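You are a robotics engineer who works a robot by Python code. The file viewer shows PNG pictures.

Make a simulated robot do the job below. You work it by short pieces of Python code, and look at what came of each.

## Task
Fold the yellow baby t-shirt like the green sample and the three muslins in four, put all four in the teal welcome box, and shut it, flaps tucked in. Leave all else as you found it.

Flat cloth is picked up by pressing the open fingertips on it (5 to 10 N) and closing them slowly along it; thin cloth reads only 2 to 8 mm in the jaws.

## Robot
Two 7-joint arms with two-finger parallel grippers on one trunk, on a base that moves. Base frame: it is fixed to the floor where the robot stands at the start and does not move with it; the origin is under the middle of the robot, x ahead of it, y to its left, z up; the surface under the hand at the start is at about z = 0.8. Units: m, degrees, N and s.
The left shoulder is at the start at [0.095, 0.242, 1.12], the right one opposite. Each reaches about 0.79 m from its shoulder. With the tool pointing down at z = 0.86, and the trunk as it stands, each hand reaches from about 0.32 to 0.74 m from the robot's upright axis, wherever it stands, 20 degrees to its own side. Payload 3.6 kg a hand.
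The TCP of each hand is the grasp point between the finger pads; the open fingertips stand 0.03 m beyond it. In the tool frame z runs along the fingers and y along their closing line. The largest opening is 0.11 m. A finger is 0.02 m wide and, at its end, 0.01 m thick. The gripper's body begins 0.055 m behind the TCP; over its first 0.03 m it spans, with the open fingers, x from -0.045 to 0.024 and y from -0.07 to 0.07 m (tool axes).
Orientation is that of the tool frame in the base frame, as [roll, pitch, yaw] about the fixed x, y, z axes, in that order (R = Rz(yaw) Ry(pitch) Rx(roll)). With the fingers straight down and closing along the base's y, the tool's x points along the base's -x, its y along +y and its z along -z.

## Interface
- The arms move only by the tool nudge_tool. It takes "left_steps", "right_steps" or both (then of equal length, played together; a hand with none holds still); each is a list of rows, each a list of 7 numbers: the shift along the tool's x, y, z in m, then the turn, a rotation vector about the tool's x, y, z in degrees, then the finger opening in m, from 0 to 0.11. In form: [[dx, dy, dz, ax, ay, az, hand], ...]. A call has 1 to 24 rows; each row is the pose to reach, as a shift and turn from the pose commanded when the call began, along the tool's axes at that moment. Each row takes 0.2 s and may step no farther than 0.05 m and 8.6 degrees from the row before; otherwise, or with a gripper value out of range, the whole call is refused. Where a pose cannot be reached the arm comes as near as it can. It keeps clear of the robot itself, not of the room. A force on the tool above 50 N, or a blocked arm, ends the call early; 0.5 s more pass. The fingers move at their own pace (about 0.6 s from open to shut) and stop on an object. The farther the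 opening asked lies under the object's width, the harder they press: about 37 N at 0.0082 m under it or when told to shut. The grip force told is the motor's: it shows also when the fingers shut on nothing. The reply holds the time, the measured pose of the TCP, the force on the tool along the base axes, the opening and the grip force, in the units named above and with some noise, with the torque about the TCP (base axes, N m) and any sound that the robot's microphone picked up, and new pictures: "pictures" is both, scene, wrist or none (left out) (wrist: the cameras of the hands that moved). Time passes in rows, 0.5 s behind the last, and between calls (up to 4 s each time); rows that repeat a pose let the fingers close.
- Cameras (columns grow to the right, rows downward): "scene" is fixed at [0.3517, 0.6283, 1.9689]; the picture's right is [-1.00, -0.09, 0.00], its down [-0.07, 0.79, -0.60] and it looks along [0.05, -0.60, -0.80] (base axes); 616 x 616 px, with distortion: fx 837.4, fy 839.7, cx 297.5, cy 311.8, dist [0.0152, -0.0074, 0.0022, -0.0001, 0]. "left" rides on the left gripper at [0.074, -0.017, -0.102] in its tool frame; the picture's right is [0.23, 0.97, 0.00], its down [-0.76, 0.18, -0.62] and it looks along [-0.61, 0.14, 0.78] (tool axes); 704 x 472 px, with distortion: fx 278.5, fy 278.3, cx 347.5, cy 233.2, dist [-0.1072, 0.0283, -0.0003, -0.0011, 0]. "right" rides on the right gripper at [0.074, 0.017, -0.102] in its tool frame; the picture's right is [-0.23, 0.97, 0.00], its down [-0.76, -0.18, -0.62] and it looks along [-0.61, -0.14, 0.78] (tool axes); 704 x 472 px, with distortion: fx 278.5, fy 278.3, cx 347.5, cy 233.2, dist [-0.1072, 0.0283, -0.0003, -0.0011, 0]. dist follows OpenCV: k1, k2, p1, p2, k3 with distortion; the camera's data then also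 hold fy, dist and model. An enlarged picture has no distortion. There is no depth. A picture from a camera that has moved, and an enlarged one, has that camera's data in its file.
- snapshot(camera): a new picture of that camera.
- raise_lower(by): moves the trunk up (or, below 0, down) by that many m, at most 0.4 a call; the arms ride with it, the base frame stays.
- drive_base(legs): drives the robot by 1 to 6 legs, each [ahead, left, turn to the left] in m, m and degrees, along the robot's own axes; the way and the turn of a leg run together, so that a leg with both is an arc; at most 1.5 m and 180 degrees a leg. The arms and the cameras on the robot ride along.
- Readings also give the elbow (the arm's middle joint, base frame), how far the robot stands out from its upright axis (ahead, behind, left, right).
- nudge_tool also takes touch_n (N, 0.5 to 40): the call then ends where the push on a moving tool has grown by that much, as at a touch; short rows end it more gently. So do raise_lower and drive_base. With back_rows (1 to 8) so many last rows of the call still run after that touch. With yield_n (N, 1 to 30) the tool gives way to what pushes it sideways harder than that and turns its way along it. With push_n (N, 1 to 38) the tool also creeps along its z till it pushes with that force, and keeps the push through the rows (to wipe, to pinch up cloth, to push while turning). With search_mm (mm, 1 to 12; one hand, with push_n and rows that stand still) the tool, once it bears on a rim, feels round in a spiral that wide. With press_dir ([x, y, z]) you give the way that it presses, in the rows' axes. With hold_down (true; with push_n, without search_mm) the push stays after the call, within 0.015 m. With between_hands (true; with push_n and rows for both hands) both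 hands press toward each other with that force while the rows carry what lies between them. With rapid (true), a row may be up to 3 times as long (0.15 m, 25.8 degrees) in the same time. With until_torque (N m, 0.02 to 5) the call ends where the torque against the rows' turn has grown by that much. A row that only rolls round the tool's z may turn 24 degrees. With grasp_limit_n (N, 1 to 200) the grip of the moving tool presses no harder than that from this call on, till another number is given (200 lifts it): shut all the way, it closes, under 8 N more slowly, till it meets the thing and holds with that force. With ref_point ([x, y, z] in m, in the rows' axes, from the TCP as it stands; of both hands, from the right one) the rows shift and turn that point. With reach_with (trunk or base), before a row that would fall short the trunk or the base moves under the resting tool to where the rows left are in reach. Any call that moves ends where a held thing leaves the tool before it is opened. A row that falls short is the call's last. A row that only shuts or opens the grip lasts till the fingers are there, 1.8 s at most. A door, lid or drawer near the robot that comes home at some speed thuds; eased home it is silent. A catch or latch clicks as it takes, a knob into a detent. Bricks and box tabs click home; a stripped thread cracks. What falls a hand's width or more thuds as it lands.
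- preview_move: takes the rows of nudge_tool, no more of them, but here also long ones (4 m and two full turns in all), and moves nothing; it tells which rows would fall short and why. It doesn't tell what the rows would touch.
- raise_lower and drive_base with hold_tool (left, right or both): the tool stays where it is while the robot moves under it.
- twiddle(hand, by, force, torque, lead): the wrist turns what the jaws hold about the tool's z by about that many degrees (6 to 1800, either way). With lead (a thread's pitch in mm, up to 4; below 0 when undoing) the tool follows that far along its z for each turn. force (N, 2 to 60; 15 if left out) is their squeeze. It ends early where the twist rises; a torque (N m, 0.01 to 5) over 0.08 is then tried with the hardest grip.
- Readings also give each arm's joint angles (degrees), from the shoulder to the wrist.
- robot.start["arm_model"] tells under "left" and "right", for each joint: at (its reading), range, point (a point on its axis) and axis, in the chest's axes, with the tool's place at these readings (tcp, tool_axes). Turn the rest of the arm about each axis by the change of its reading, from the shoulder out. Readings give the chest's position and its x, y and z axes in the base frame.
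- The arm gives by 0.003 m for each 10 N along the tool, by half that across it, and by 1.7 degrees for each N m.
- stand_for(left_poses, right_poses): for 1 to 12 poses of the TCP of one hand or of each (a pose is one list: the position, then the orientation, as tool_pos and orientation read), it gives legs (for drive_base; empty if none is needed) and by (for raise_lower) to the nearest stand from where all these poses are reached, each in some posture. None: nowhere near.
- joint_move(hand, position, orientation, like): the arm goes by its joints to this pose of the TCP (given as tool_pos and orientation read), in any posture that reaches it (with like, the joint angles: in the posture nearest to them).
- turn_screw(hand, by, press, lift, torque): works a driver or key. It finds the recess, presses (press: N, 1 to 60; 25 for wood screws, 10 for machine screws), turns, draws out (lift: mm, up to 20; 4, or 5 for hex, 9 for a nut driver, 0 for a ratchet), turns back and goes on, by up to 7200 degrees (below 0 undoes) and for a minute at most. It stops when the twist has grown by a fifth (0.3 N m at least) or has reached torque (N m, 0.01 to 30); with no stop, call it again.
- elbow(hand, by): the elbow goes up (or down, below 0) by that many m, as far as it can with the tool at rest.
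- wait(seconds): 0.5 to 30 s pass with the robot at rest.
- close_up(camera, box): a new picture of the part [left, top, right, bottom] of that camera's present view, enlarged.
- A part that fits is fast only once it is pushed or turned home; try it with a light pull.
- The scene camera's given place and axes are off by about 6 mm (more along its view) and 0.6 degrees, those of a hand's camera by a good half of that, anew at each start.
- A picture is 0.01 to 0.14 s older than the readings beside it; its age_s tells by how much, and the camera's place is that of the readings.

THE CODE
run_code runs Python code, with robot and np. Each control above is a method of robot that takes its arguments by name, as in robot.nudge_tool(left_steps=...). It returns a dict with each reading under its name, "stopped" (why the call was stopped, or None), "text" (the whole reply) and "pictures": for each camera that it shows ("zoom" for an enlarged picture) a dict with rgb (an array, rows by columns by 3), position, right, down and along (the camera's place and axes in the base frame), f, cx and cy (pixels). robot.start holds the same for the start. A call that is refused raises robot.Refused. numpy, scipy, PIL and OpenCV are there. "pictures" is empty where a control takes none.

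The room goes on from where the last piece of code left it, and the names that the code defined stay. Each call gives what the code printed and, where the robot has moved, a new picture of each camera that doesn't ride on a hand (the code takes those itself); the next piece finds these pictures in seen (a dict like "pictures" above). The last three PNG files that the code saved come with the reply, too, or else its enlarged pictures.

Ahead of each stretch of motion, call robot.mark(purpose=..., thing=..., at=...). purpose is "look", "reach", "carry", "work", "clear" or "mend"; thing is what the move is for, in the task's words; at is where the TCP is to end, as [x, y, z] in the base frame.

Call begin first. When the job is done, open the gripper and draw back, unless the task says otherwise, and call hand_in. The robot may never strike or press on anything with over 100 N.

Request:
begin()

```text
The code runs in /workdir/runs/start0.
t: 0.0
left_tool_pos: [0.403, 0.1872, 1.0369]
left_orientation: [179.7, 0.3, 179.8]
left_wrist_force: [0.0, 0.0, 0.0]
left_moment: [0.0, 0.0, 0.0]
left_opening: 0.11
left_grip_force: 0.1
left_joint angles: [118.6, 49.1, -86.8, 125.0, 148.0, -119.2, 117.5]
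left_elbow: [0.3119, 0.458, 1.186]
right_tool_pos: [0.4756, -0.1041, 1.0188]
right_orientation: [179.8, 0.1, 179.7]
right_wrist_force: [0.0, 0.0, 0.0]
right_moment: [0.0, 0.0, 0.0]
right_opening: 0.11
right_grip_force: 0.1
right_joint angles: [128.8, 28.6, -106.7, 104.6, -97.9, 97.5, -138.5]
right_elbow: [0.3552, -0.3669, 1.2419]
trunk travel left (down, up): [-0.237, 0.526]
robot x, y, heading: [0.0002, -0.0015, 0.3]
stands out: [0.54, 0.27, 0.52, 0.43]
chest position: [0.0762, 0.0, 1.124]
chest axes: [[0.9777, 0.0, -0.21], [0.0, 1.0, -0.0001], [0.21, 0.0, 0.9777]]
at 0 s; pictures: scene
```

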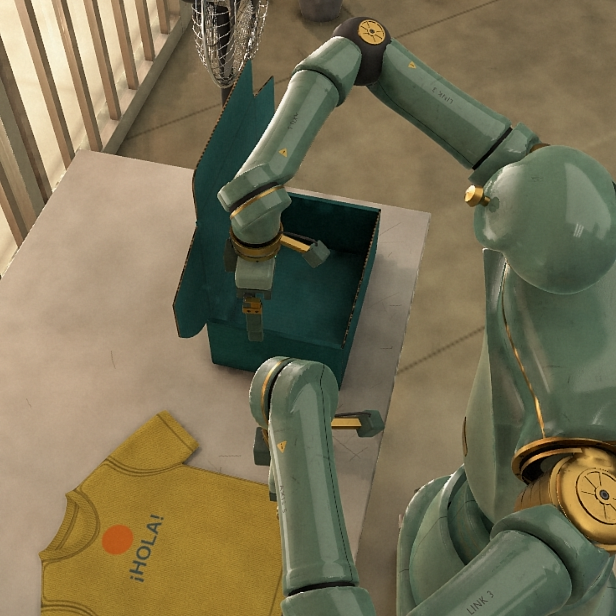

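```python
from PIL import Image
import json
print(robot.start.keys())
print({k:(v if k not in('pictures','text') else None) for k,v in robot.start.items()})
def save(p,name):
    Image.fromarray(p['rgb']).save(name)
P={}
for c in ['left','right','scene']:
    r=robot.snapshot(camera=c)
    p=r['pictures'][c]; P[c]=p
    print(c,{k:v for k,v in p.items() if k!='rgb'})
    save(p,f'{c}0.png')
```

```text
dict_keys(['stopped', 'text', 't', 'left_tool_pos', 'left_orientation', 'left_wrist_force', 'left_moment', 'left_opening', 'left_grip_force', 'left_joint angles', 'left_elbow', 'right_tool_pos', 'right_orientation', 'right_wrist_force', 'right_moment', 'right_opening', 'right_grip_force', 'right_joint angles', 'right_elbow', 'trunk travel left (down, up)', 'robot x, y, heading', 'stands out', 'chest position', 'chest axes', 'pictures', 'arm_model'])
{'stopped': None, 'text': None, 't': 0.0, 'left_tool_pos': [0.403, 0.1872, 1.0369], 'left_orientation': [179.7, 0.3, 179.8], 'left_wrist_force': [0.0, 0.0, 0.0], 'left_moment': [0.0, 0.0, 0.0], 'left_opening': 0.11, 'left_grip_force': 0.1, 'left_joint angles': [118.6, 49.1, -86.8, 125.0, 148.0, -119.2, 117.5], 'left_elbow': [0.3119, 0.458, 1.186], 'right_tool_pos': [0.4756, -0.1041, 1.0188], 'right_orientation': [179.8, 0.1, 179.7], 'right_wrist_force': [0.0, 0.0, 0.0], 'right_moment': [0.0, 0.0, 0.0], 'right_opening': 0.11, 'right_grip_force': 0.1, 'right_joint angles': [128.8, 28.6, -106.7, 104.6, -97.9, 97.5, -138.5], 'right_elbow': [0.3552, -0.3669, 1.2419], 'trunk travel left (down, up)': [-0.237, 0.526], 'robot x, y, heading': [0.0002, -0.0015, 0.3], 'stands out': [0.54, 0.27, 0.52, 0.43], 'chest position': [0.0762, 0.0, 1.124], 'chest axes': [[0.9777, 0.0, -0.21], [0.0, 1.0, -0.0001], [0.21, 0.0, 0.9777]], 'pictures': None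, 'arm_model': {'left': {'at': [118.58, 49.08, -86.78, 125.01, 147.99, -119.22, 117.48], 'range': [[-66.0, 170.0], [-23.0, 147.0], [-147.0, 147.0], [2.0, 144.0], [-164.0, 164.0], [-164.0, 164.0], [-172.0, 172.0]], 'point': [[0.0193, 0.1736, 0.0002], [0.0193, 0.2417, 0.0002], [0.0731, 0.3124, 0.0295], [0.2172, 0.4583, 0.11], [0.2591, 0.3761, 0.1388], [0.2964, 0.1863, 0.1694], [0.3083, 0.1865, 0.1157]], 'axis': [[0.0, -1.0, 0.0], [-0.4789, 0.0, 0.8778], [-0.575, -0.7556, -0.3138], [0.5155, -0.0368, -0.8561], [-0.1904, 0.9692, -0.1563], [-0.8572, 0.4, 0.3243], [-0.2163, -0.0047, 0.9763]], 'slides': [False, False, False, False, False, False, False], 'tcp': [0.3375, 0.1872, -0.0161], 'tool_axes': [[-0.9763, 0.0036, -0.2163], [0.0025, 1.0, 0.0053], [0.2163, 0.0047, -0.9763]]}, 'right': {'at': [128.76, 28.61, -106.69, 104.65, -97.9, 97.48, -138.49], 'range': [[-66.0, 170.0], [-23.0, 147.0], [-147.0, 147.0], [2.0, 144.0], [-164.0, 164.0], [-164.0, 164.0], [-172.0, 172.0]], 'point': [[0.0193, -0.1737, 0.0002], [0.0193, -0.2418, 0.0001], [0.0833, -0.2866, 0.0516], [0.2484, -0.3667, 0.1736], [0.3037, -0.2878, 0.1824], [0.3716, -0.1048, 0.1673], [0.3833, -0.1046, 0.1135]], 'axis': [[0.0, -1.0, 0.0], [0.6265, 0.0, -0.7794], [0.6842, -0.4789, 0.55], [-0.4929, 0.2521, 0.8328], [0.3469, 0.9347, -0.0775], [-0.4522, 0.6525, -0.608], [0.2125, 0.0032, -0.9772]], 'slides': [False, False, False, False, False, False, False], 'tcp': [0.412, -0.1042, -0.0184], 'tool_axes': [[-0.9772, 0.0044, -0.2125], [0.0036, 1.0, 0.0041], [0.2125, 0.0032, -0.9772]]}}}
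left {'position': array([0.3289, 0.1704, 1.1387]), 'right': array([-0.223 ,  0.9748,  0.0033]), 'down': array([0.7587, 0.1714, 0.6286]), 'along': array([ 0.6122,  0.1427, -0.7777]), 'f': 278.5, 'cx': 347.5, 'cy': 233.2, 'fy': 278.3, 'dist': array([-0.1072,  0.0283, -0.0003, -0.0011,  0.    ]), 'model': 'radial', 'age_s': 0.126}
right {'position': array([ 0.402 , -0.0872,  1.1212]), 'right': array([0.2322, 0.9726, 0.0036]), 'down': array([ 0.7593, -0.1836,  0.6243]), 'along': array([ 0.6079, -0.1422, -0.7812]), 'f': 278.5, 'cx': 347.5, 'cy': 233.2, 'fy': 278.3, 'dist': array([-0.1072,  0.0283, -0.0003, -0.0011,  0.    ]), 'model': 'radial', 'age_s': 0.103}
scene {'position': array([0.3517, 0.6283, 1.9689]), 'right': array([-0.9961, -0.0883,  0.    ]), 'down': array([-0.0704,  0.7937, -0.6042]), 'along': array([ 0.0533, -0.6018, -0.7969]), 'f': 837.4, 'cx': 297.5, 'cy': 311.8, 'fy': 839.7, 'dist': array([ 0.0152, -0.0074,  0.0022, -0.0001,  0.    ]), 'model': 'radial', 'age_s': 0.112}
at 0 s; pictures: left0.png, right0.png, scene0.png
```

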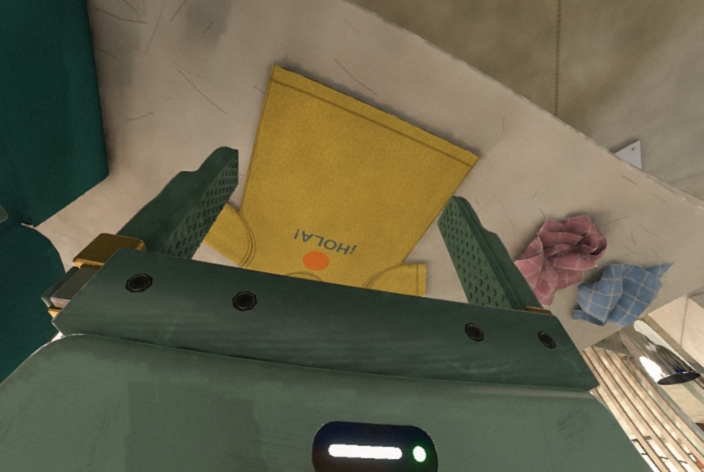

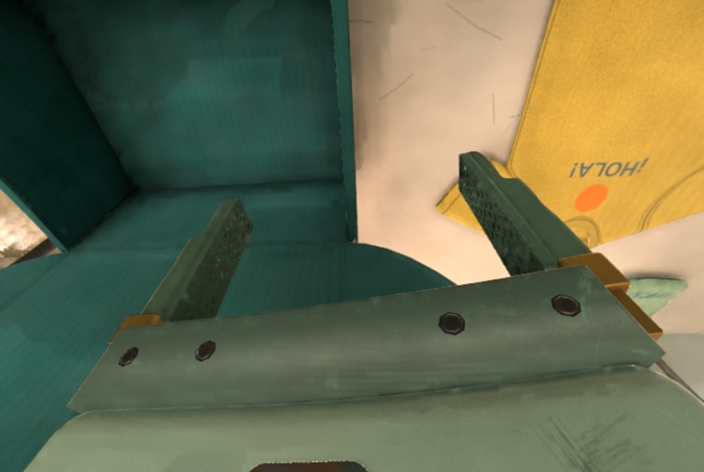

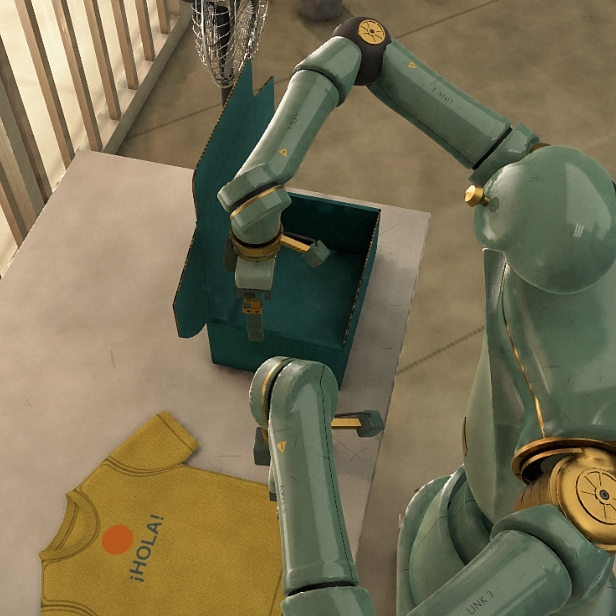

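```python
import cv2
from scipy.spatial.transform import Rotation as Rot
def camR(p): return np.array([p['right'],p['down'],p['along']],float)
def camK(p): return np.array([[p['f'],0,p['cx']],[0,p.get('fy',p['f']),p['cy']],[0,0,1.]])
def camD(p): return np.array(p.get('dist',np.zeros(5)),float) if p.get('dist') is not None else np.zeros(5)
def proj(p,X):
    X=np.asarray(X,float); sh=X.shape[:-1]
    Xc=(X.reshape(-1,3)-p['position'])@camR(p).T
    z=Xc[:,2]; x=Xc[:,0]/z; y=Xc[:,1]/z
    k1,k2,p1,p2,k3=camD(p); r2=x*x+y*y
    f=1+k1*r2+k2*r2**2+k3*r2**3
    xd=x*f+2*p1*x*y+p2*(r2+2*x*x); yd=y*f+p1*(r2+2*y*y)+2*p2*x*y
    K=camK(p); u=K[0,0]*xd+K[0,2]; v=K[1,1]*yd+K[1,2]
    bad=(z<=0.01)|(r2>3.5); u[bad]=-1e4; v[bad]=-1e4
    return np.stack([u,v],-1).reshape(*sh,2)
def ray(p,uv):
    uv=np.asarray(uv,float).reshape(-1,1,2)
    n=cv2.undistortPointsIter(uv,camK(p),camD(p),None,None,(3,100,1e-9)).reshape(-1,2)
    d=np.c_[n,np.ones(len(n))]@camR(p)
    return d/np.linalg.norm(d,axis=1,keepdims=True)
def onz(p,uv,z=0.8):
    d=ray(p,uv); t=(z-p['position'][2])/d[:,2]
    o=p['position']+d*t[:,None]
    return o[0] if np.ndim(uv)==1 else o
def tri(ps,uvs):
    A=np.zeros((3,3)); b=np.zeros(3); L=[]
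    for p,uv in zip(ps,uvs):
        d=ray(p,uv)[0]; M=np.eye(3)-np.outer(d,d); A+=M; b+=M@p['position']; L.append((M,p['position']))
    X=np.linalg.solve(A,b)
    return X,[round(float(np.linalg.norm(M@(X-o))),4) for M,o in L]
def top(p,x0,x1,y0,y1,z=0.8,s=1000,grid=0.05):
    # up=+x, left=+y
    H=int(round((x1-x0)*s)); W=int(round((y1-y0)*s))
    xs=x1-(np.arange(H)+.5)/s; ys=y1-(np.arange(W)+.5)/s
    X=np.stack(np.broadcast_arrays(xs[:,None],ys[None,:],np.array(z)),-1)
    uv=proj(p,X).astype(np.float32)
    im=cv2.remap(np.ascontiguousarray(p['rgb']),uv[...,0],uv[...,1],cv2.INTER_CUBIC)
    if grid:
        ov=im.copy()
        for x in np.arange(np.ceil(x0/grid-1e-6)*grid,x1+1e-6,grid):
            r=int(round((x1-x)*s)); cv2.line(ov,(0,r),(W,r),(255,255,255),1)
        for y in np.arange(np.ceil(y0/grid-1e-6)*grid,y1+1e-6,grid):
            c=int(round((y1-y)*s)); cv2.line(ov,(c,0),(c,H),(255,255,255),1)
        im=cv2.addWeighted(im,.72,ov,.28,0)
        for x in np.arange(np.ceil(x0/grid-1e-6)*grid,x1+1e-6,grid):
            r=int(round((x1-x)*s)); cv2.putText(im,f'{x:.2f}',(2,r-2),0,.38,(0,0,255),1,cv2.LINE_AA)
        for y in np.arange(np.ceil(y0/grid-1e-6)*grid,y1+1e-6,grid):
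            c=int(round((y1-y)*s)); cv2.putText(im,f'{y:.2f}',(c+1,H-4),0,.38,(255,0,0),1,cv2.LINE_AA)
    return im
def sv(im,name): Image.fromarray(im).save(name)
sv(top(P['scene'],0.15,1.0,-0.55,0.5,s=900),'ts.png')
sv(top(P['left'],0.15,1.0,-0.2,1.2,s=750),'tl.png')
sv(top(P['right'],0.15,1.0,-0.55,0.6,s=900),'tr.png')
```

```text
at 0 s; pictures: ts.png, tl.png, tr.png
```

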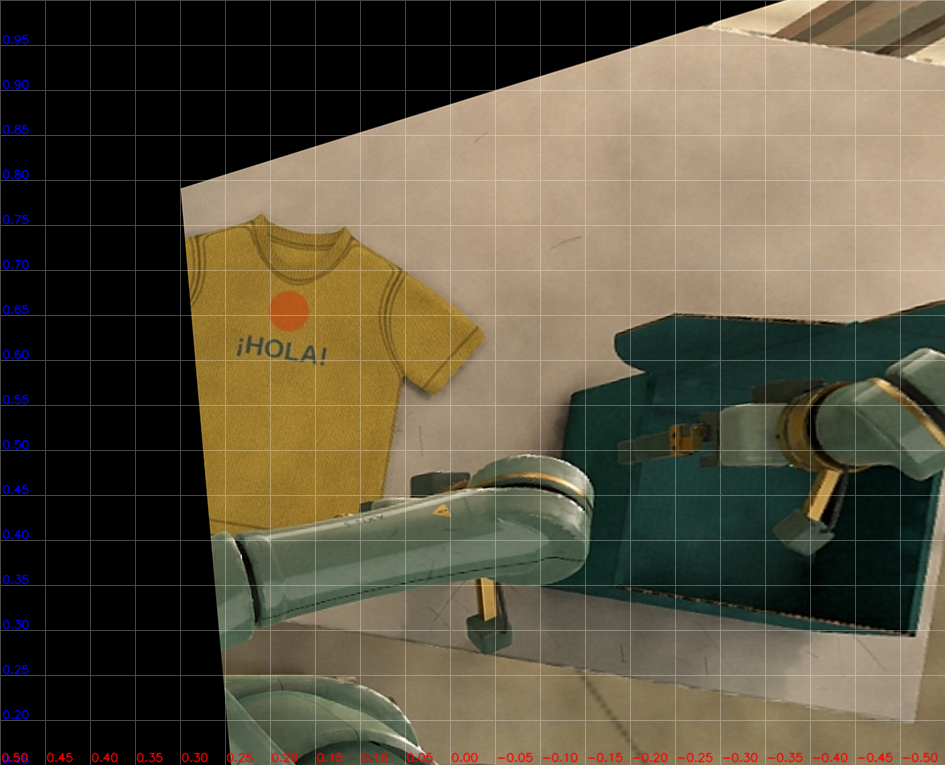

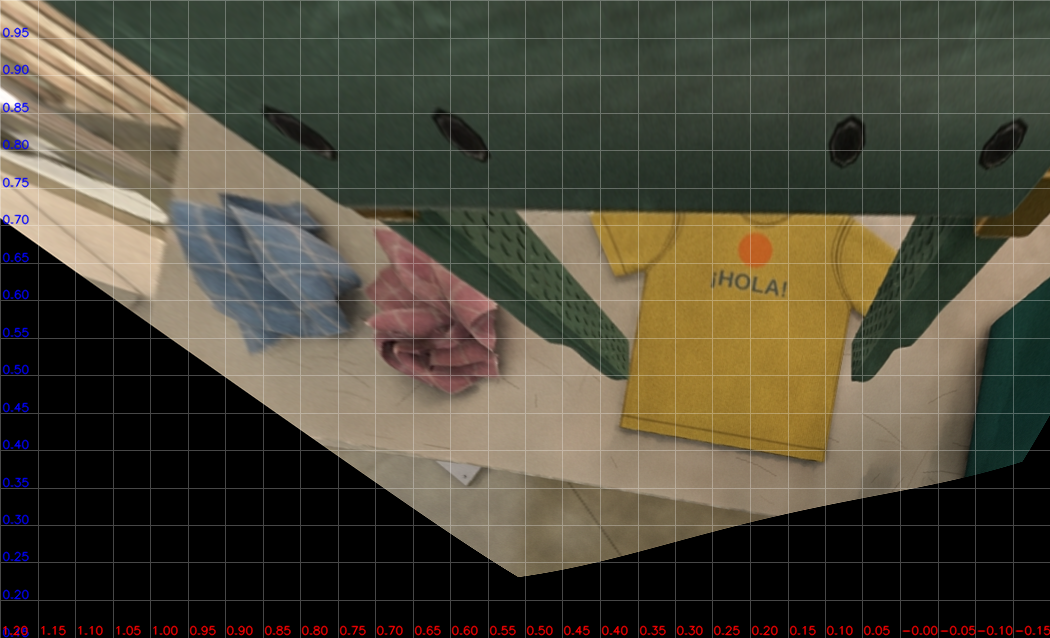

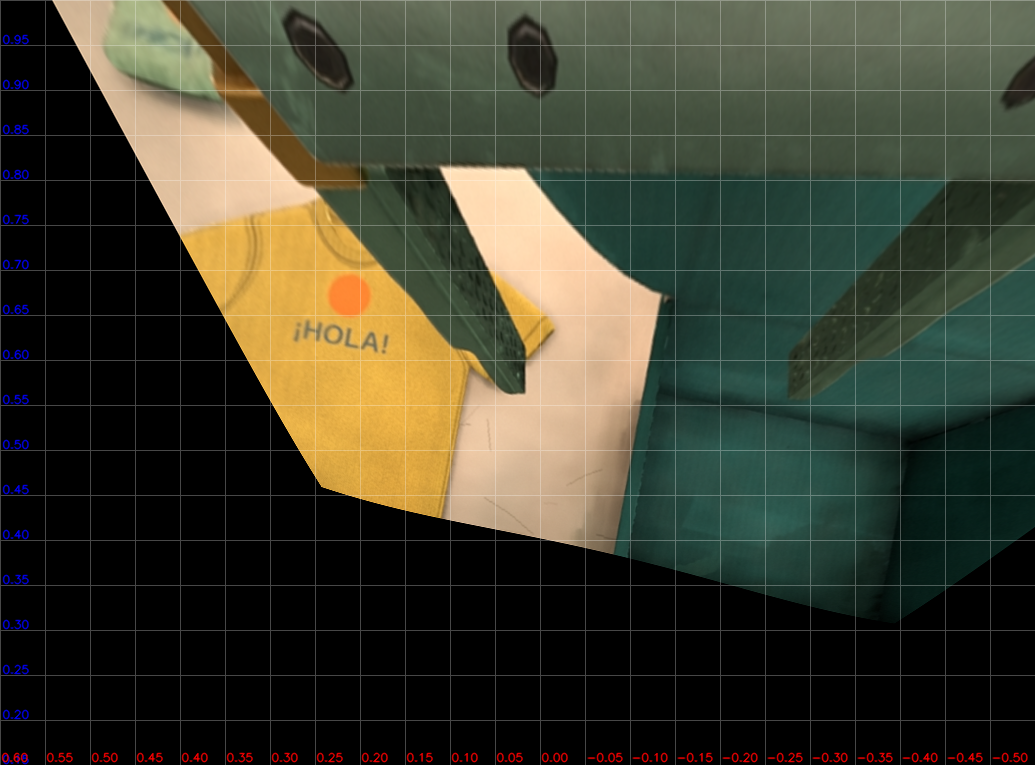

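```python
def zoom(cam,box,name=None):
    r=robot.close_up(camera=cam,box=[int(b) for b in box]); p=r['pictures']['zoom']
    if name: save(p,name)
    return p
z1=zoom('scene',[150,50,410,400],'z1.png'); print(z1['rgb'].shape,{k:v for k,v in z1.items() if k!='rgb'})
z2=zoom('right',[600,240,704,340],'z2.png')
z3=zoom('left',[480,170,704,350],'z3.png')
```

```text
(616, 616, 3) {'position': array([0.3517, 0.6283, 1.9689]), 'right': array([-0.9961, -0.0883,  0.    ]), 'down': array([-0.0704,  0.7937, -0.6042]), 'along': array([ 0.0533, -0.6018, -0.7969]), 'f': 1477.6, 'cx': 338.7, 'cy': 460.9, 'age_s': 0.112}
at 0 s; pictures: z1.png, z2.png, z3.png
```

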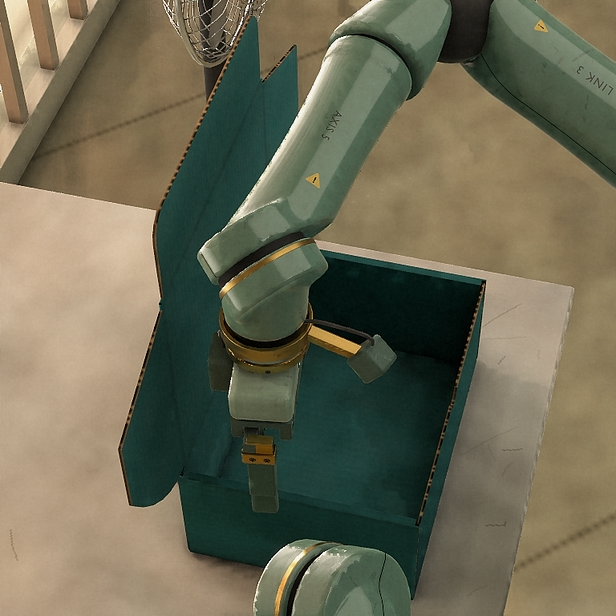

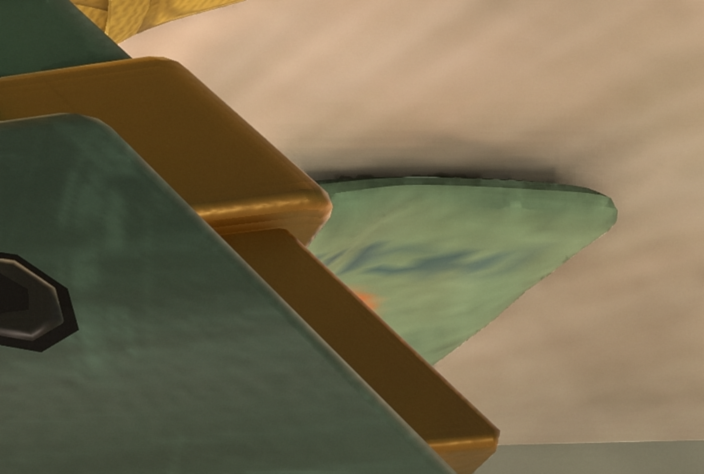

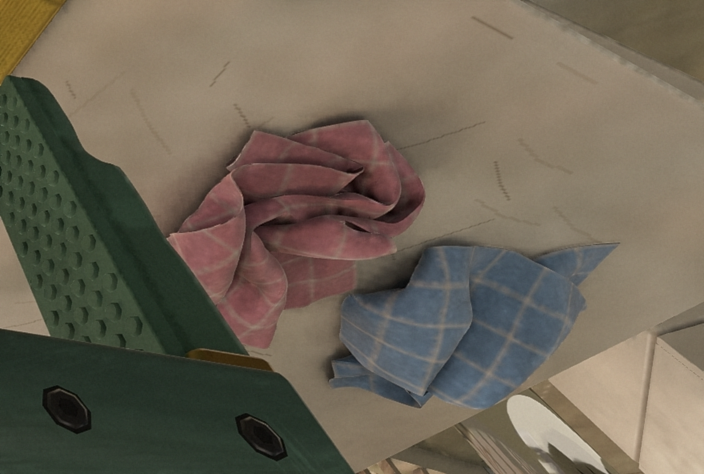

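```python
from scipy.spatial.transform import Slerp
S=dict(robot.start)
def upd(r):
    for k,v in r.items():
        if k not in('pictures','text'): S[k]=v
    for c,p in r.get('pictures',{}).items(): P[c]=p
    return r
def RE(e): return Rot.from_euler('xyz',e,degrees=True)
def meas(h): return np.array(S[h+'_tool_pos'],float),RE(S[h+'_orientation'])
CMD={h:meas(h) for h in('left','right')}
GR={'left':0.11,'right':0.11}
def sync(*hs):
    for h in (hs or ('left','right')): CMD[h]=meas(h)
def ori(yaw=0,tilt=0,tdir=None):
    """fingers down, closing along y, turned by yaw; finger tips then tilted by tilt toward heading tdir (default: yaw)"""
    R=Rot.from_euler('z',yaw,degrees=True)*RE([180,0,180])
    if tilt:
        a=np.radians(yaw if tdir is None else tdir)
        ax=np.array([np.sin(a),-np.cos(a),0])
        R=Rot.from_rotvec(ax*np.radians(tilt))*R
    return R
def eul(R): return np.round(R.as_euler('xyz',degrees=True),1).tolist()
def rows_of(h,poses,base=None):
    p0,R0=base or CMD[h]
    return [[*map(float,R0.inv().apply(np.asarray(p)-p0)),*map(float,np.degrees((R0.inv()*R).as_rotvec())),float(np.clip(g,0,0.11))] for p,R,g in poses]
def status(r=None):
    if r is not None and r.get('stopped'): print('STOPPED:',r['stopped'])
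    for h in('left','right'):
        print(h,S[h+'_tool_pos'],S[h+'_orientation'],'F',S[h+'_wrist_force'],'open',S[h+'_opening'],'gf',S[h+'_grip_force'],'q',S[h+'_joint angles'])
    print('t',S['t'],'base',S['robot x, y, heading'],'chest',S['chest position'])
print(ori(0,20).apply([0,0,1]))
r=robot.preview_move(left_steps=rows_of('left',[([0.56,0.48,1.22],ori(-10,8),0.04)]))
print(r['text'])
```

```text
[ 3.42020143e-01  1.22464680e-16 -9.39692621e-01]
every row is in reach
at 0 s; pictures: scene
```

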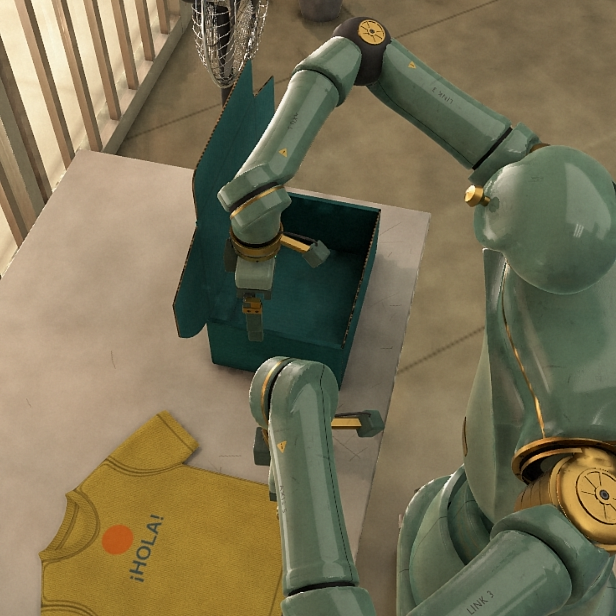

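```python
from scipy.interpolate import PchipInterpolator
def _curve(h,wps):
    p0,R0=CMD[h]; pts=[np.array(p0)]; Rs=[R0]; gs=[GR[h]]
    for w in wps:
        pts.append(pts[-1] if w[0] is None else np.array(w[0],float))
        Rs.append(Rs[-1] if len(w)<2 or w[1] is None else w[1])
        gs.append(gs[-1] if len(w)<3 or w[2] is None else w[2])
    return np.array(pts),Rs,np.array(gs)
def plan(left=None,right=None,v=0.035,w=7.0,n=None,ease=True,lin=False):
    """waypoints (pos,R,grip) per hand, same count for both; gives poses per hand"""
    C={h:_curve(h,x) for h,x in(('left',left),('right',right)) if x}
    m=len(next(iter(C.values()))[0])-1
    seg=np.zeros(m)
    for pts,Rs,gs in C.values():
        for i in range(m):
            seg[i]=max(seg[i],np.linalg.norm(pts[i+1]-pts[i])/v,np.degrees((Rs[i].inv()*Rs[i+1]).magnitude())/w,1e-3)
    T=np.r_[0,np.cumsum(seg)]
    N=n or max(1,int(np.ceil(T[-1]+(1.0 if ease else 0))))
    while True:
        u=np.arange(1,N+1)/N
        if ease and N>=4:
            wt=np.ones(N); wt[0]=.55; wt[-1]=.45
            u=np.cumsum(wt)/wt.sum()
        ts=np.clip(u*T[-1],0,T[-1]); out={}; ok=True
        for h,(pts,Rs,gs) in C.items():
            pp=np.stack([np.interp(ts,T,pts[:,k]) for k in range(3)],1) if lin or m==1 else PchipInterpolator(T,pts)(ts)
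            RR=Slerp(T,Rot.concatenate(Rs))(ts); gg=np.interp(ts,T,gs)
            out[h]=[(pp[i],RR[i],gg[i]) for i in range(N)]
            prev=(pts[0],Rs[0])
            for p,R,g in out[h]:
                if np.linalg.norm(p-prev[0])>0.049 or np.degrees((prev[1].inv()*R).magnitude())>8.4: ok=False
                prev=(p,R)
        if ok: return out
        N+=1
def play(out,pictures='wrist',**kw):
    N=len(next(iter(out.values()))); k=int(np.ceil(N/24)); size=int(np.ceil(N/k)); r=None
    for i in range(0,N,size):
        a={h+'_steps':rows_of(h,ps[i:i+size]) for h,ps in out.items()}
        last=i+size>=N
        r=upd(robot.nudge_tool(**a,pictures=pictures if last else 'none',**kw))
        for h,ps in out.items():
            p,R,g=ps[i:i+size][-1]; CMD[h]=(np.array(p),R); GR[h]=float(g)
        if r['stopped']:
            print('STOPPED:',r['stopped']); sync(*out.keys()); break
        for h in out:
            e=np.linalg.norm(meas(h)[0]-CMD[h][0]); ea=np.degrees((meas(h)[1].inv()*CMD[h][1]).magnitude())
            if e>0.006 or ea>3: print('OFF',h,round(e,4),round(ea,1),[l for l in r['text'].split('\n') if not l.startswith(('left_','right_','chest','stands','robot x','trunk travel','t:'))])
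    return r
def go(left=None,right=None,v=0.035,w=7.0,n=None,ease=True,lin=False,pictures='wrist',**kw):
    return play(plan(left,right,v,w,n,ease,lin),pictures,**kw)
def prev(left=None,right=None,**kw):
    out=plan(left,right,**kw); N=len(next(iter(out.values())))
    idx=np.unique(np.round(np.linspace(0,N-1,min(N,24))).astype(int))
    r=robot.preview_move(**{h+'_steps':rows_of(h,[ps[i] for i in idx]) for h,ps in out.items()})
    print(N,'rows:',r['text']); return r
def mark(purpose,thing,at): robot.mark(purpose=purpose,thing=thing,at=[round(float(x),4) for x in at])
def snap(c):
    p=robot.snapshot(camera=c)['pictures'][c]; P[c]=p; return p
mark('look','green sample and muslins',[0.56,0.48,1.22])
r=go(left=[([0.56,0.48,1.22],ori(-10,8),0.11)],v=0.042)
status(r); L1=P['left']; save(L1,'l.png')
sv(top(L1,0.3,1.3,-0.1,1.15,s=800),'tl.png')
```

```text
left [0.56, 0.4804, 1.2202] [-179.6, 8.0, 170.1] F [-0.2, -0.5, -0.1] open 0.11 gf 0.1 q [138.6, 45.7, -97.8, 43.6, 157.7, -149.4, 49.7]
right [0.4758, -0.1041, 1.0187] [179.8, 0.1, 179.8] F [-0.1, 0.1, 0.0] open 0.11 gf 0.0 q [128.8, 28.6, -106.7, 104.6, -97.9, 97.5, -138.6]
t 2.8 base [0.0002, -0.0015, 0.3] chest [0.0763, 0.0, 1.1236]
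at 3 s; pictures: scene, l.png, tl.png
```

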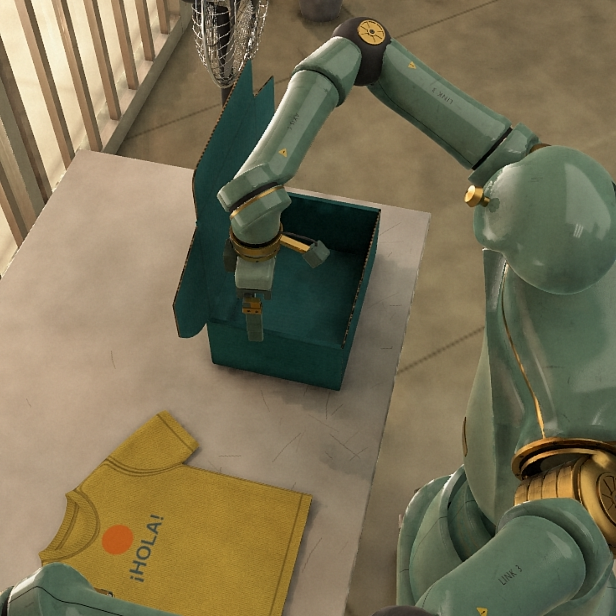

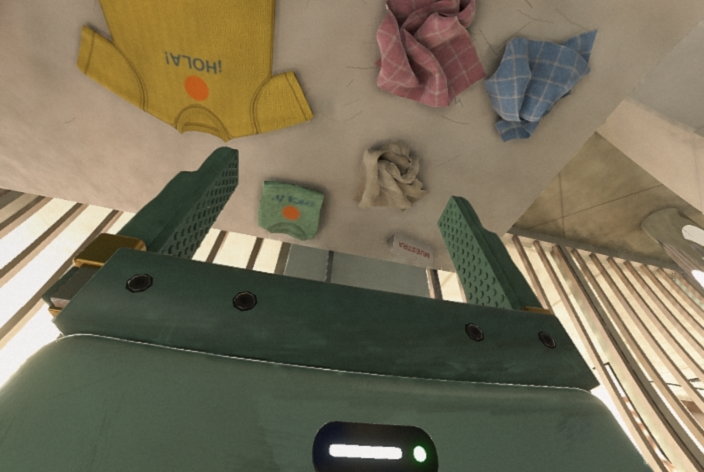

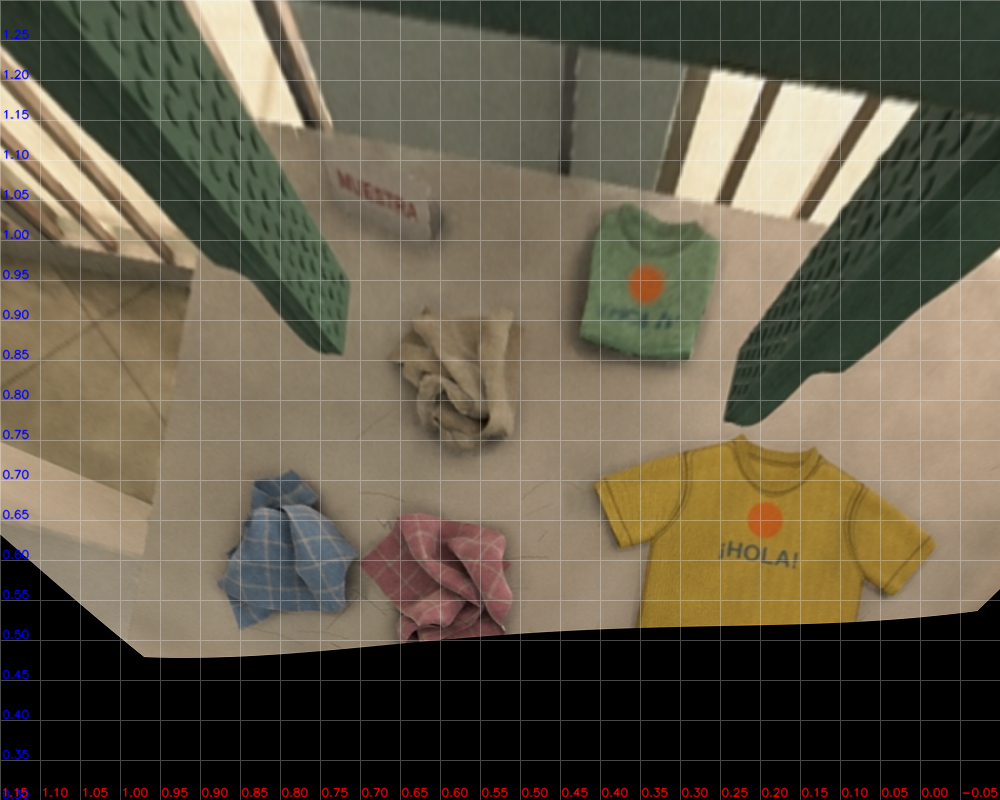

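```python
zs=zoom('left',[232,168,350,248]); sv(cv2.rotate(zs['rgb'],cv2.ROTATE_180),'z1.png')
zb=zoom('left',[335,130,455,215]); sv(cv2.rotate(zb['rgb'],cv2.ROTATE_180),'z2.png')
zc=zoom('left',[365,0,605,150]); sv(cv2.rotate(zc['rgb'],cv2.ROTATE_180),'z3.png')
```

```text
at 3 s; pictures: z1.png, z2.png, z3.png
```

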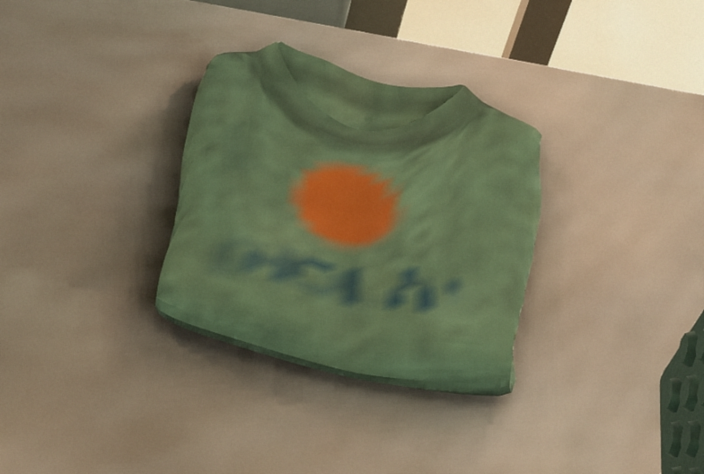

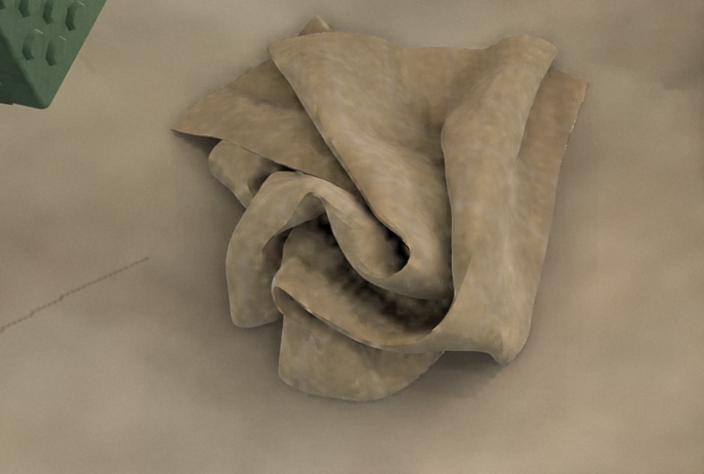

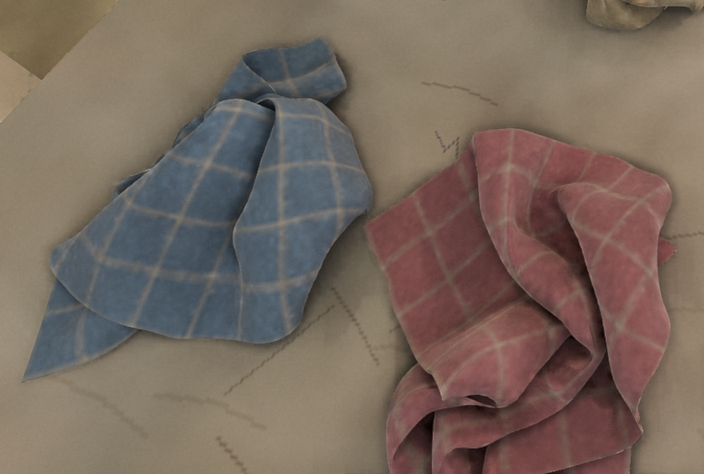

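```python
def dot(p):
    im=p['rgb'].astype(float); hsv=cv2.cvtColor(p['rgb'],cv2.COLOR_RGB2HSV)
    m=((hsv[...,0]>=4)&(hsv[...,0]<=14)&(hsv[...,1]>170)&(hsv[...,2]>120)).astype(np.uint8)
    n,lab,st,c=cv2.connectedComponentsWithStats(m)
    return [(int(st[i,4]),np.round(c[i],1).tolist()) for i in range(1,n) if st[i,4]>60]
L0=dict(robot.start['pictures'].get('left',{})) if 'left' in robot.start['pictures'] else None
L0={'position':np.array([0.3289, 0.1704, 1.1387]),'right':np.array([-0.223,0.9748,0.0033]),'down':np.array([0.7587,0.1714,0.6286]),'along':np.array([0.6122,0.1427,-0.7777]),'f':278.5,'cx':347.5,'cy':233.2,'fy':278.3,'dist':np.array([-0.1072,0.0283,-0.0003,-0.0011,0.]),'rgb':np.array(Image.open('left0.png'))}
R0=P['right']; SC=snap('scene')
for p in (L0,L1,R0,SC): print(dot(p))
za=zoom('scene',[20,390,330,616],'z1.png')
zb=zoom('left',[160,60,320,160]); sv(cv2.rotate(zb['rgb'],cv2.ROTATE_180),'z2.png')
zc=zoom('scene',[160,250,380,410],'z3.png')
```

```text
[(373, [315.5, 260.5])]
[(414, [196.0, 87.8]), (143, [290.6, 212.4])]
[(593, [590.8, 197.6])]
[(686, [117.0, 539.2])]
at 3 s; pictures: z1.png, z2.png, z3.png
```

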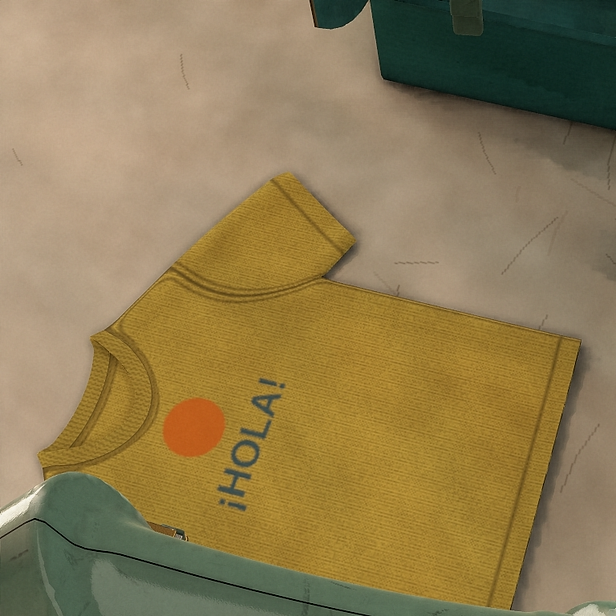

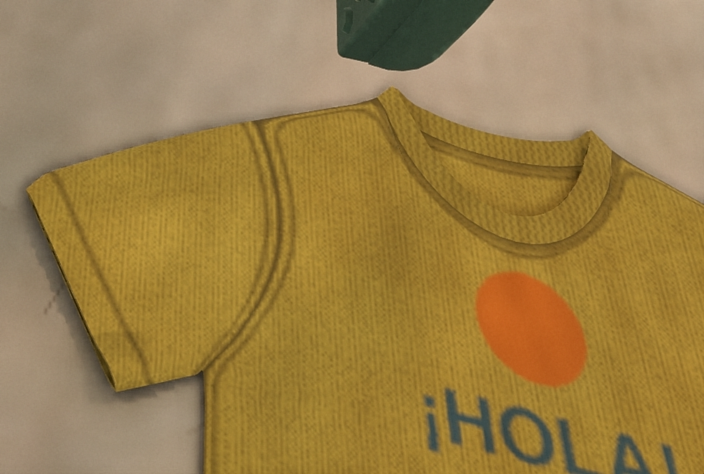

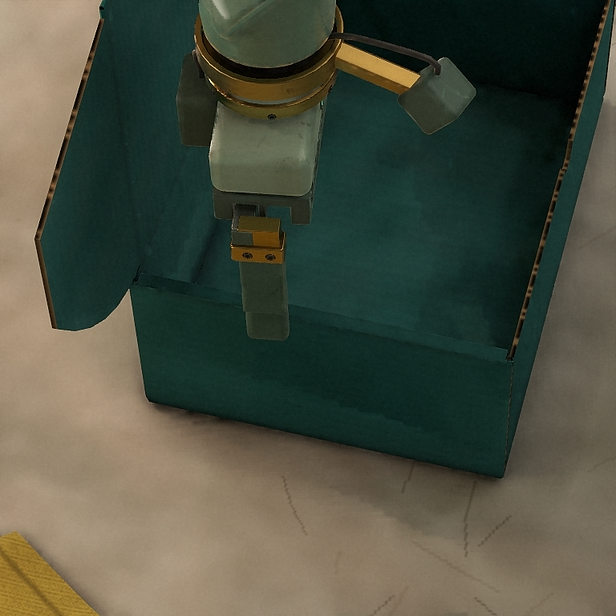

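```python
uv={'L0':(L0,[315.5,260.5]),'L1':(L1,[196.0,87.8]),'R0':(R0,[590.8,197.6]),'SC':(SC,[117,539.2])}
for ks in (['L0','L1'],['L1','R0'],['L0','L1','R0'],['L0','L1','R0','SC']):
    print(ks,*tri([uv[k][0] for k in ks],[uv[k][1] for k in ks]))
TH=-9.3
def T2B(u,v,z=0.0):
    a=np.radians(TH); return np.array([u*np.cos(a)-v*np.sin(a),u*np.sin(a)+v*np.cos(a),z])
def B2T(p):
    a=np.radians(TH); p=np.asarray(p); return np.array([p[0]*np.cos(a)+p[1]*np.sin(a),-p[0]*np.sin(a)+p[1]*np.cos(a),p[2] if len(p)>2 else 0])
def topT(p,u0,u1,v0,v1,z=0.8,s=1000,grid=0.05):
    q=dict(p); Rz=Rot.from_euler('z',-TH,degrees=True)
    for k in('position','right','down','along'): q[k]=Rz.apply(p[k])
    return top(q,u0,u1,v0,v1,z,s,grid)
sv(np.hstack([topT(p,0.25,1.0,0.0,0.6,z=0.812,s=900) for p in (L0,L1)]),'t1.png')
sv(topT(SC,0.2,1.05,-0.55,0.45,z=0.812,s=900),'t2.png')
```

```text
['L0', 'L1'] [0.64939506 0.19497191 0.81072477] [0.0051, 0.0051]
['L1', 'R0'] [0.65097847 0.19788166 0.81390149] [0.0066, 0.0066]
['L0', 'L1', 'R0'] [0.65095422 0.19540419 0.81414107] [0.0036, 0.0077, 0.0061]
['L0', 'L1', 'R0', 'SC'] [0.64920369 0.19278321 0.81710624] [0.0012, 0.01, 0.0055, 0.0065]
at 3 s; pictures: t1.png, t2.png
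```

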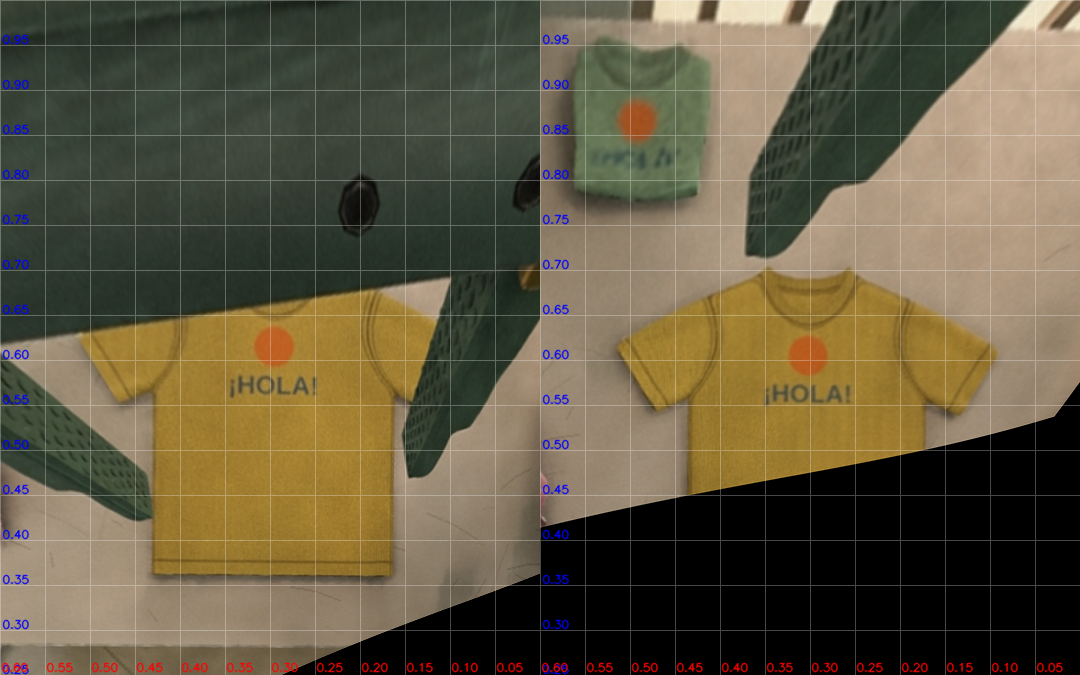

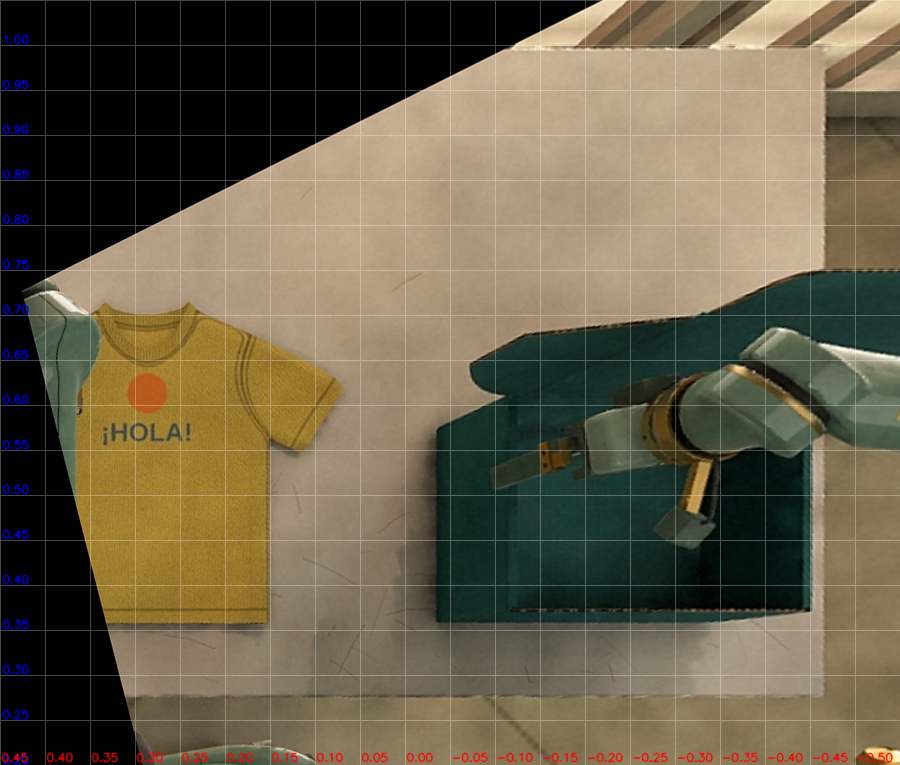

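```python
def drive_to(u,v,head=TH,**kw):
    x,y,h=S['robot x, y, heading']; d=T2B(u,v)[:2]-[x,y]; th=head-h
    a=np.radians(h+th/2); k=1 if abs(th)<1e-3 else (np.radians(th)/2)/np.sin(np.radians(th)/2)
    leg=[float(k*(d[0]*np.cos(a)+d[1]*np.sin(a))),float(k*(-d[0]*np.sin(a)+d[1]*np.cos(a))),float(th)]
    r=upd(robot.drive_base(legs=[leg],**kw)); sync(); return r
def O(yaw=0,tilt=0,tdir=None): return ori(yaw+TH,tilt,None if tdir is None else tdir+TH)
def st(r=None):
    if r is not None and r.get('stopped'): print('STOPPED:',r['stopped'])
    if r is not None:
        ex=[l for l in r['text'].split('\n') if l.strip() and not l.startswith(('left_','right_','chest','stands','robot x','trunk travel','t:'))]
        if ex: print(ex)
    for h in('left','right'):
        print(h,'uvz',np.round(B2T(S[h+'_tool_pos']),4),S[h+'_orientation'],'F',S[h+'_wrist_force'],'open',S[h+'_opening'],'gf',S[h+'_grip_force'],'q',S[h+'_joint angles'])
    b=S['robot x, y, heading']; print('t',S['t'],'base uv',np.round(B2T(b[:2])[:2],4),b[2],'chest',np.round(B2T(S['chest position']),3))
mark('reach','yellow t-shirt',T2B(0.64,0.298,0.9))
r=drive_to(0.03,0.298); st(r)
L2=snap('left'); R2=snap('right'); save(L2,'l.png'); save(R2,'r.png')
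```

```text
left uvz [0.5952 0.7753 1.2201] [-180.0, 8.2, 160.4] F [-0.1, -0.2, -1.0] open 0.11 gf 0.0 q [138.5, 46.0, -97.5, 44.2, 156.9, -149.0, 49.5]
right uvz [0.5074 0.1913 1.0189] [179.8, 0.1, 170.1] F [0.2, 0.0, -0.1] open 0.11 gf 0.0 q [128.8, 28.6, -106.7, 104.6, -97.9, 97.5, -138.6]
t 5.3 base uv [0.0293 0.2978] -9.7 chest [0.108 0.298 1.124]
at 5 s; pictures: scene, l.png, r.png
```

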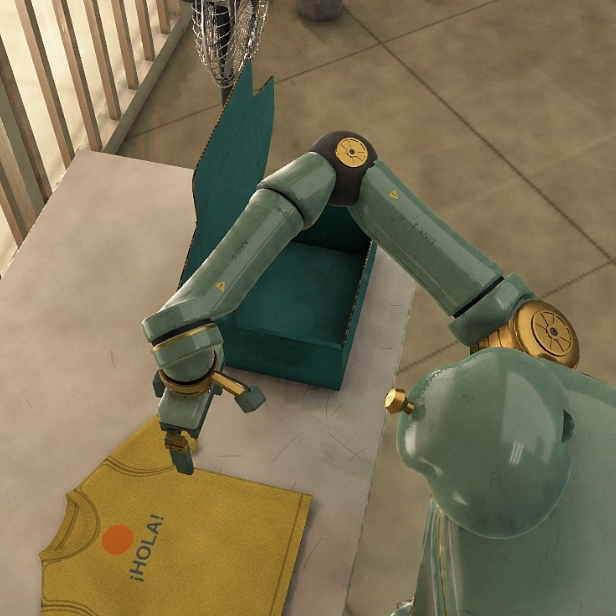

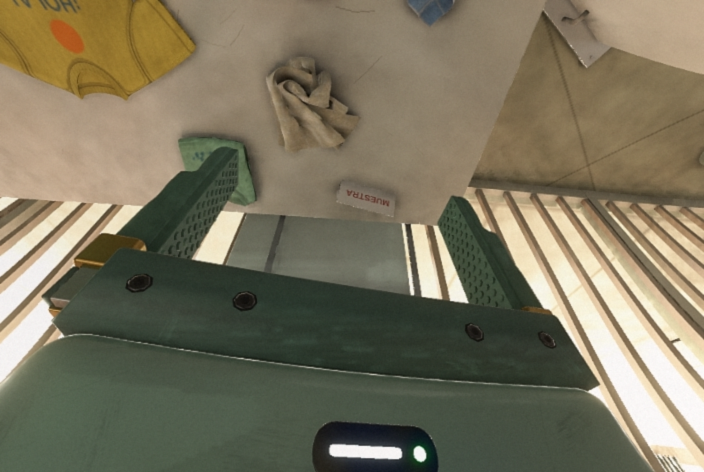

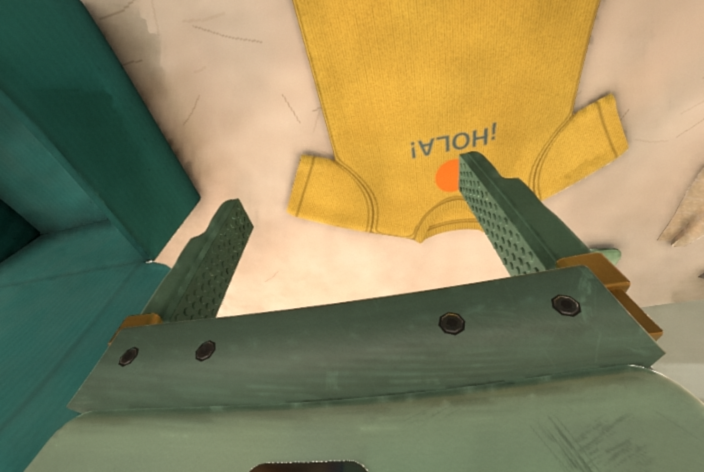

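```python
SC=snap('scene')
sv(np.hstack([topT(p,0.5,0.78,0.05,0.55,z=0.812,s=1300) for p in (R2,L2)]),'t1.png')
VC=0.298
def pv(left=None,right=None):
    a={}
    if left: a['left_steps']=rows_of('left',left)
    if right: a['right_steps']=rows_of('right',right)
    r=robot.preview_move(**a); print(r['text']); return r
def flip(sg):
    v=VC+sg*0.082; y=-65*sg
    return [(T2B(0.648,v,0.90),O(y),0.03),(T2B(0.648,v,0.835),O(y),0.03),(T2B(0.63,v,1.0),O(y,10,0),0),(T2B(0.71,v,1.18),O(y,40,0),0),(T2B(0.68,v,1.12),O(y,40,0),0),(T2B(0.55,v,0.98),O(y,40,0),0),(T2B(0.41,v,0.85),O(y,35,0),0),(T2B(0.37,v,0.86),O(y,30,0),0.03)]
pv(flip(1),flip(-1))
```

```text
left hand would fall short: row 8 (row 8: joint 4 at its end (1 is at the shoulder); short by 0.011 m and 1.0 degrees; the last pose is in reach with the trunk moved by 0.05 m; with reach_with the robot looks for a place from which the rows are in reach)
right hand would fall short: row 1, 2, 3, 4, 5, 6, 8 (row 1: joint 7 at its end (1 is at the shoulder); short by 0.106 m and 38.0 degrees; the last pose is in reach with the trunk moved by 0.05 m; with reach_with the robot looks for a place from which the rows are in reach)
at 5 s; pictures: scene, t1.png
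```

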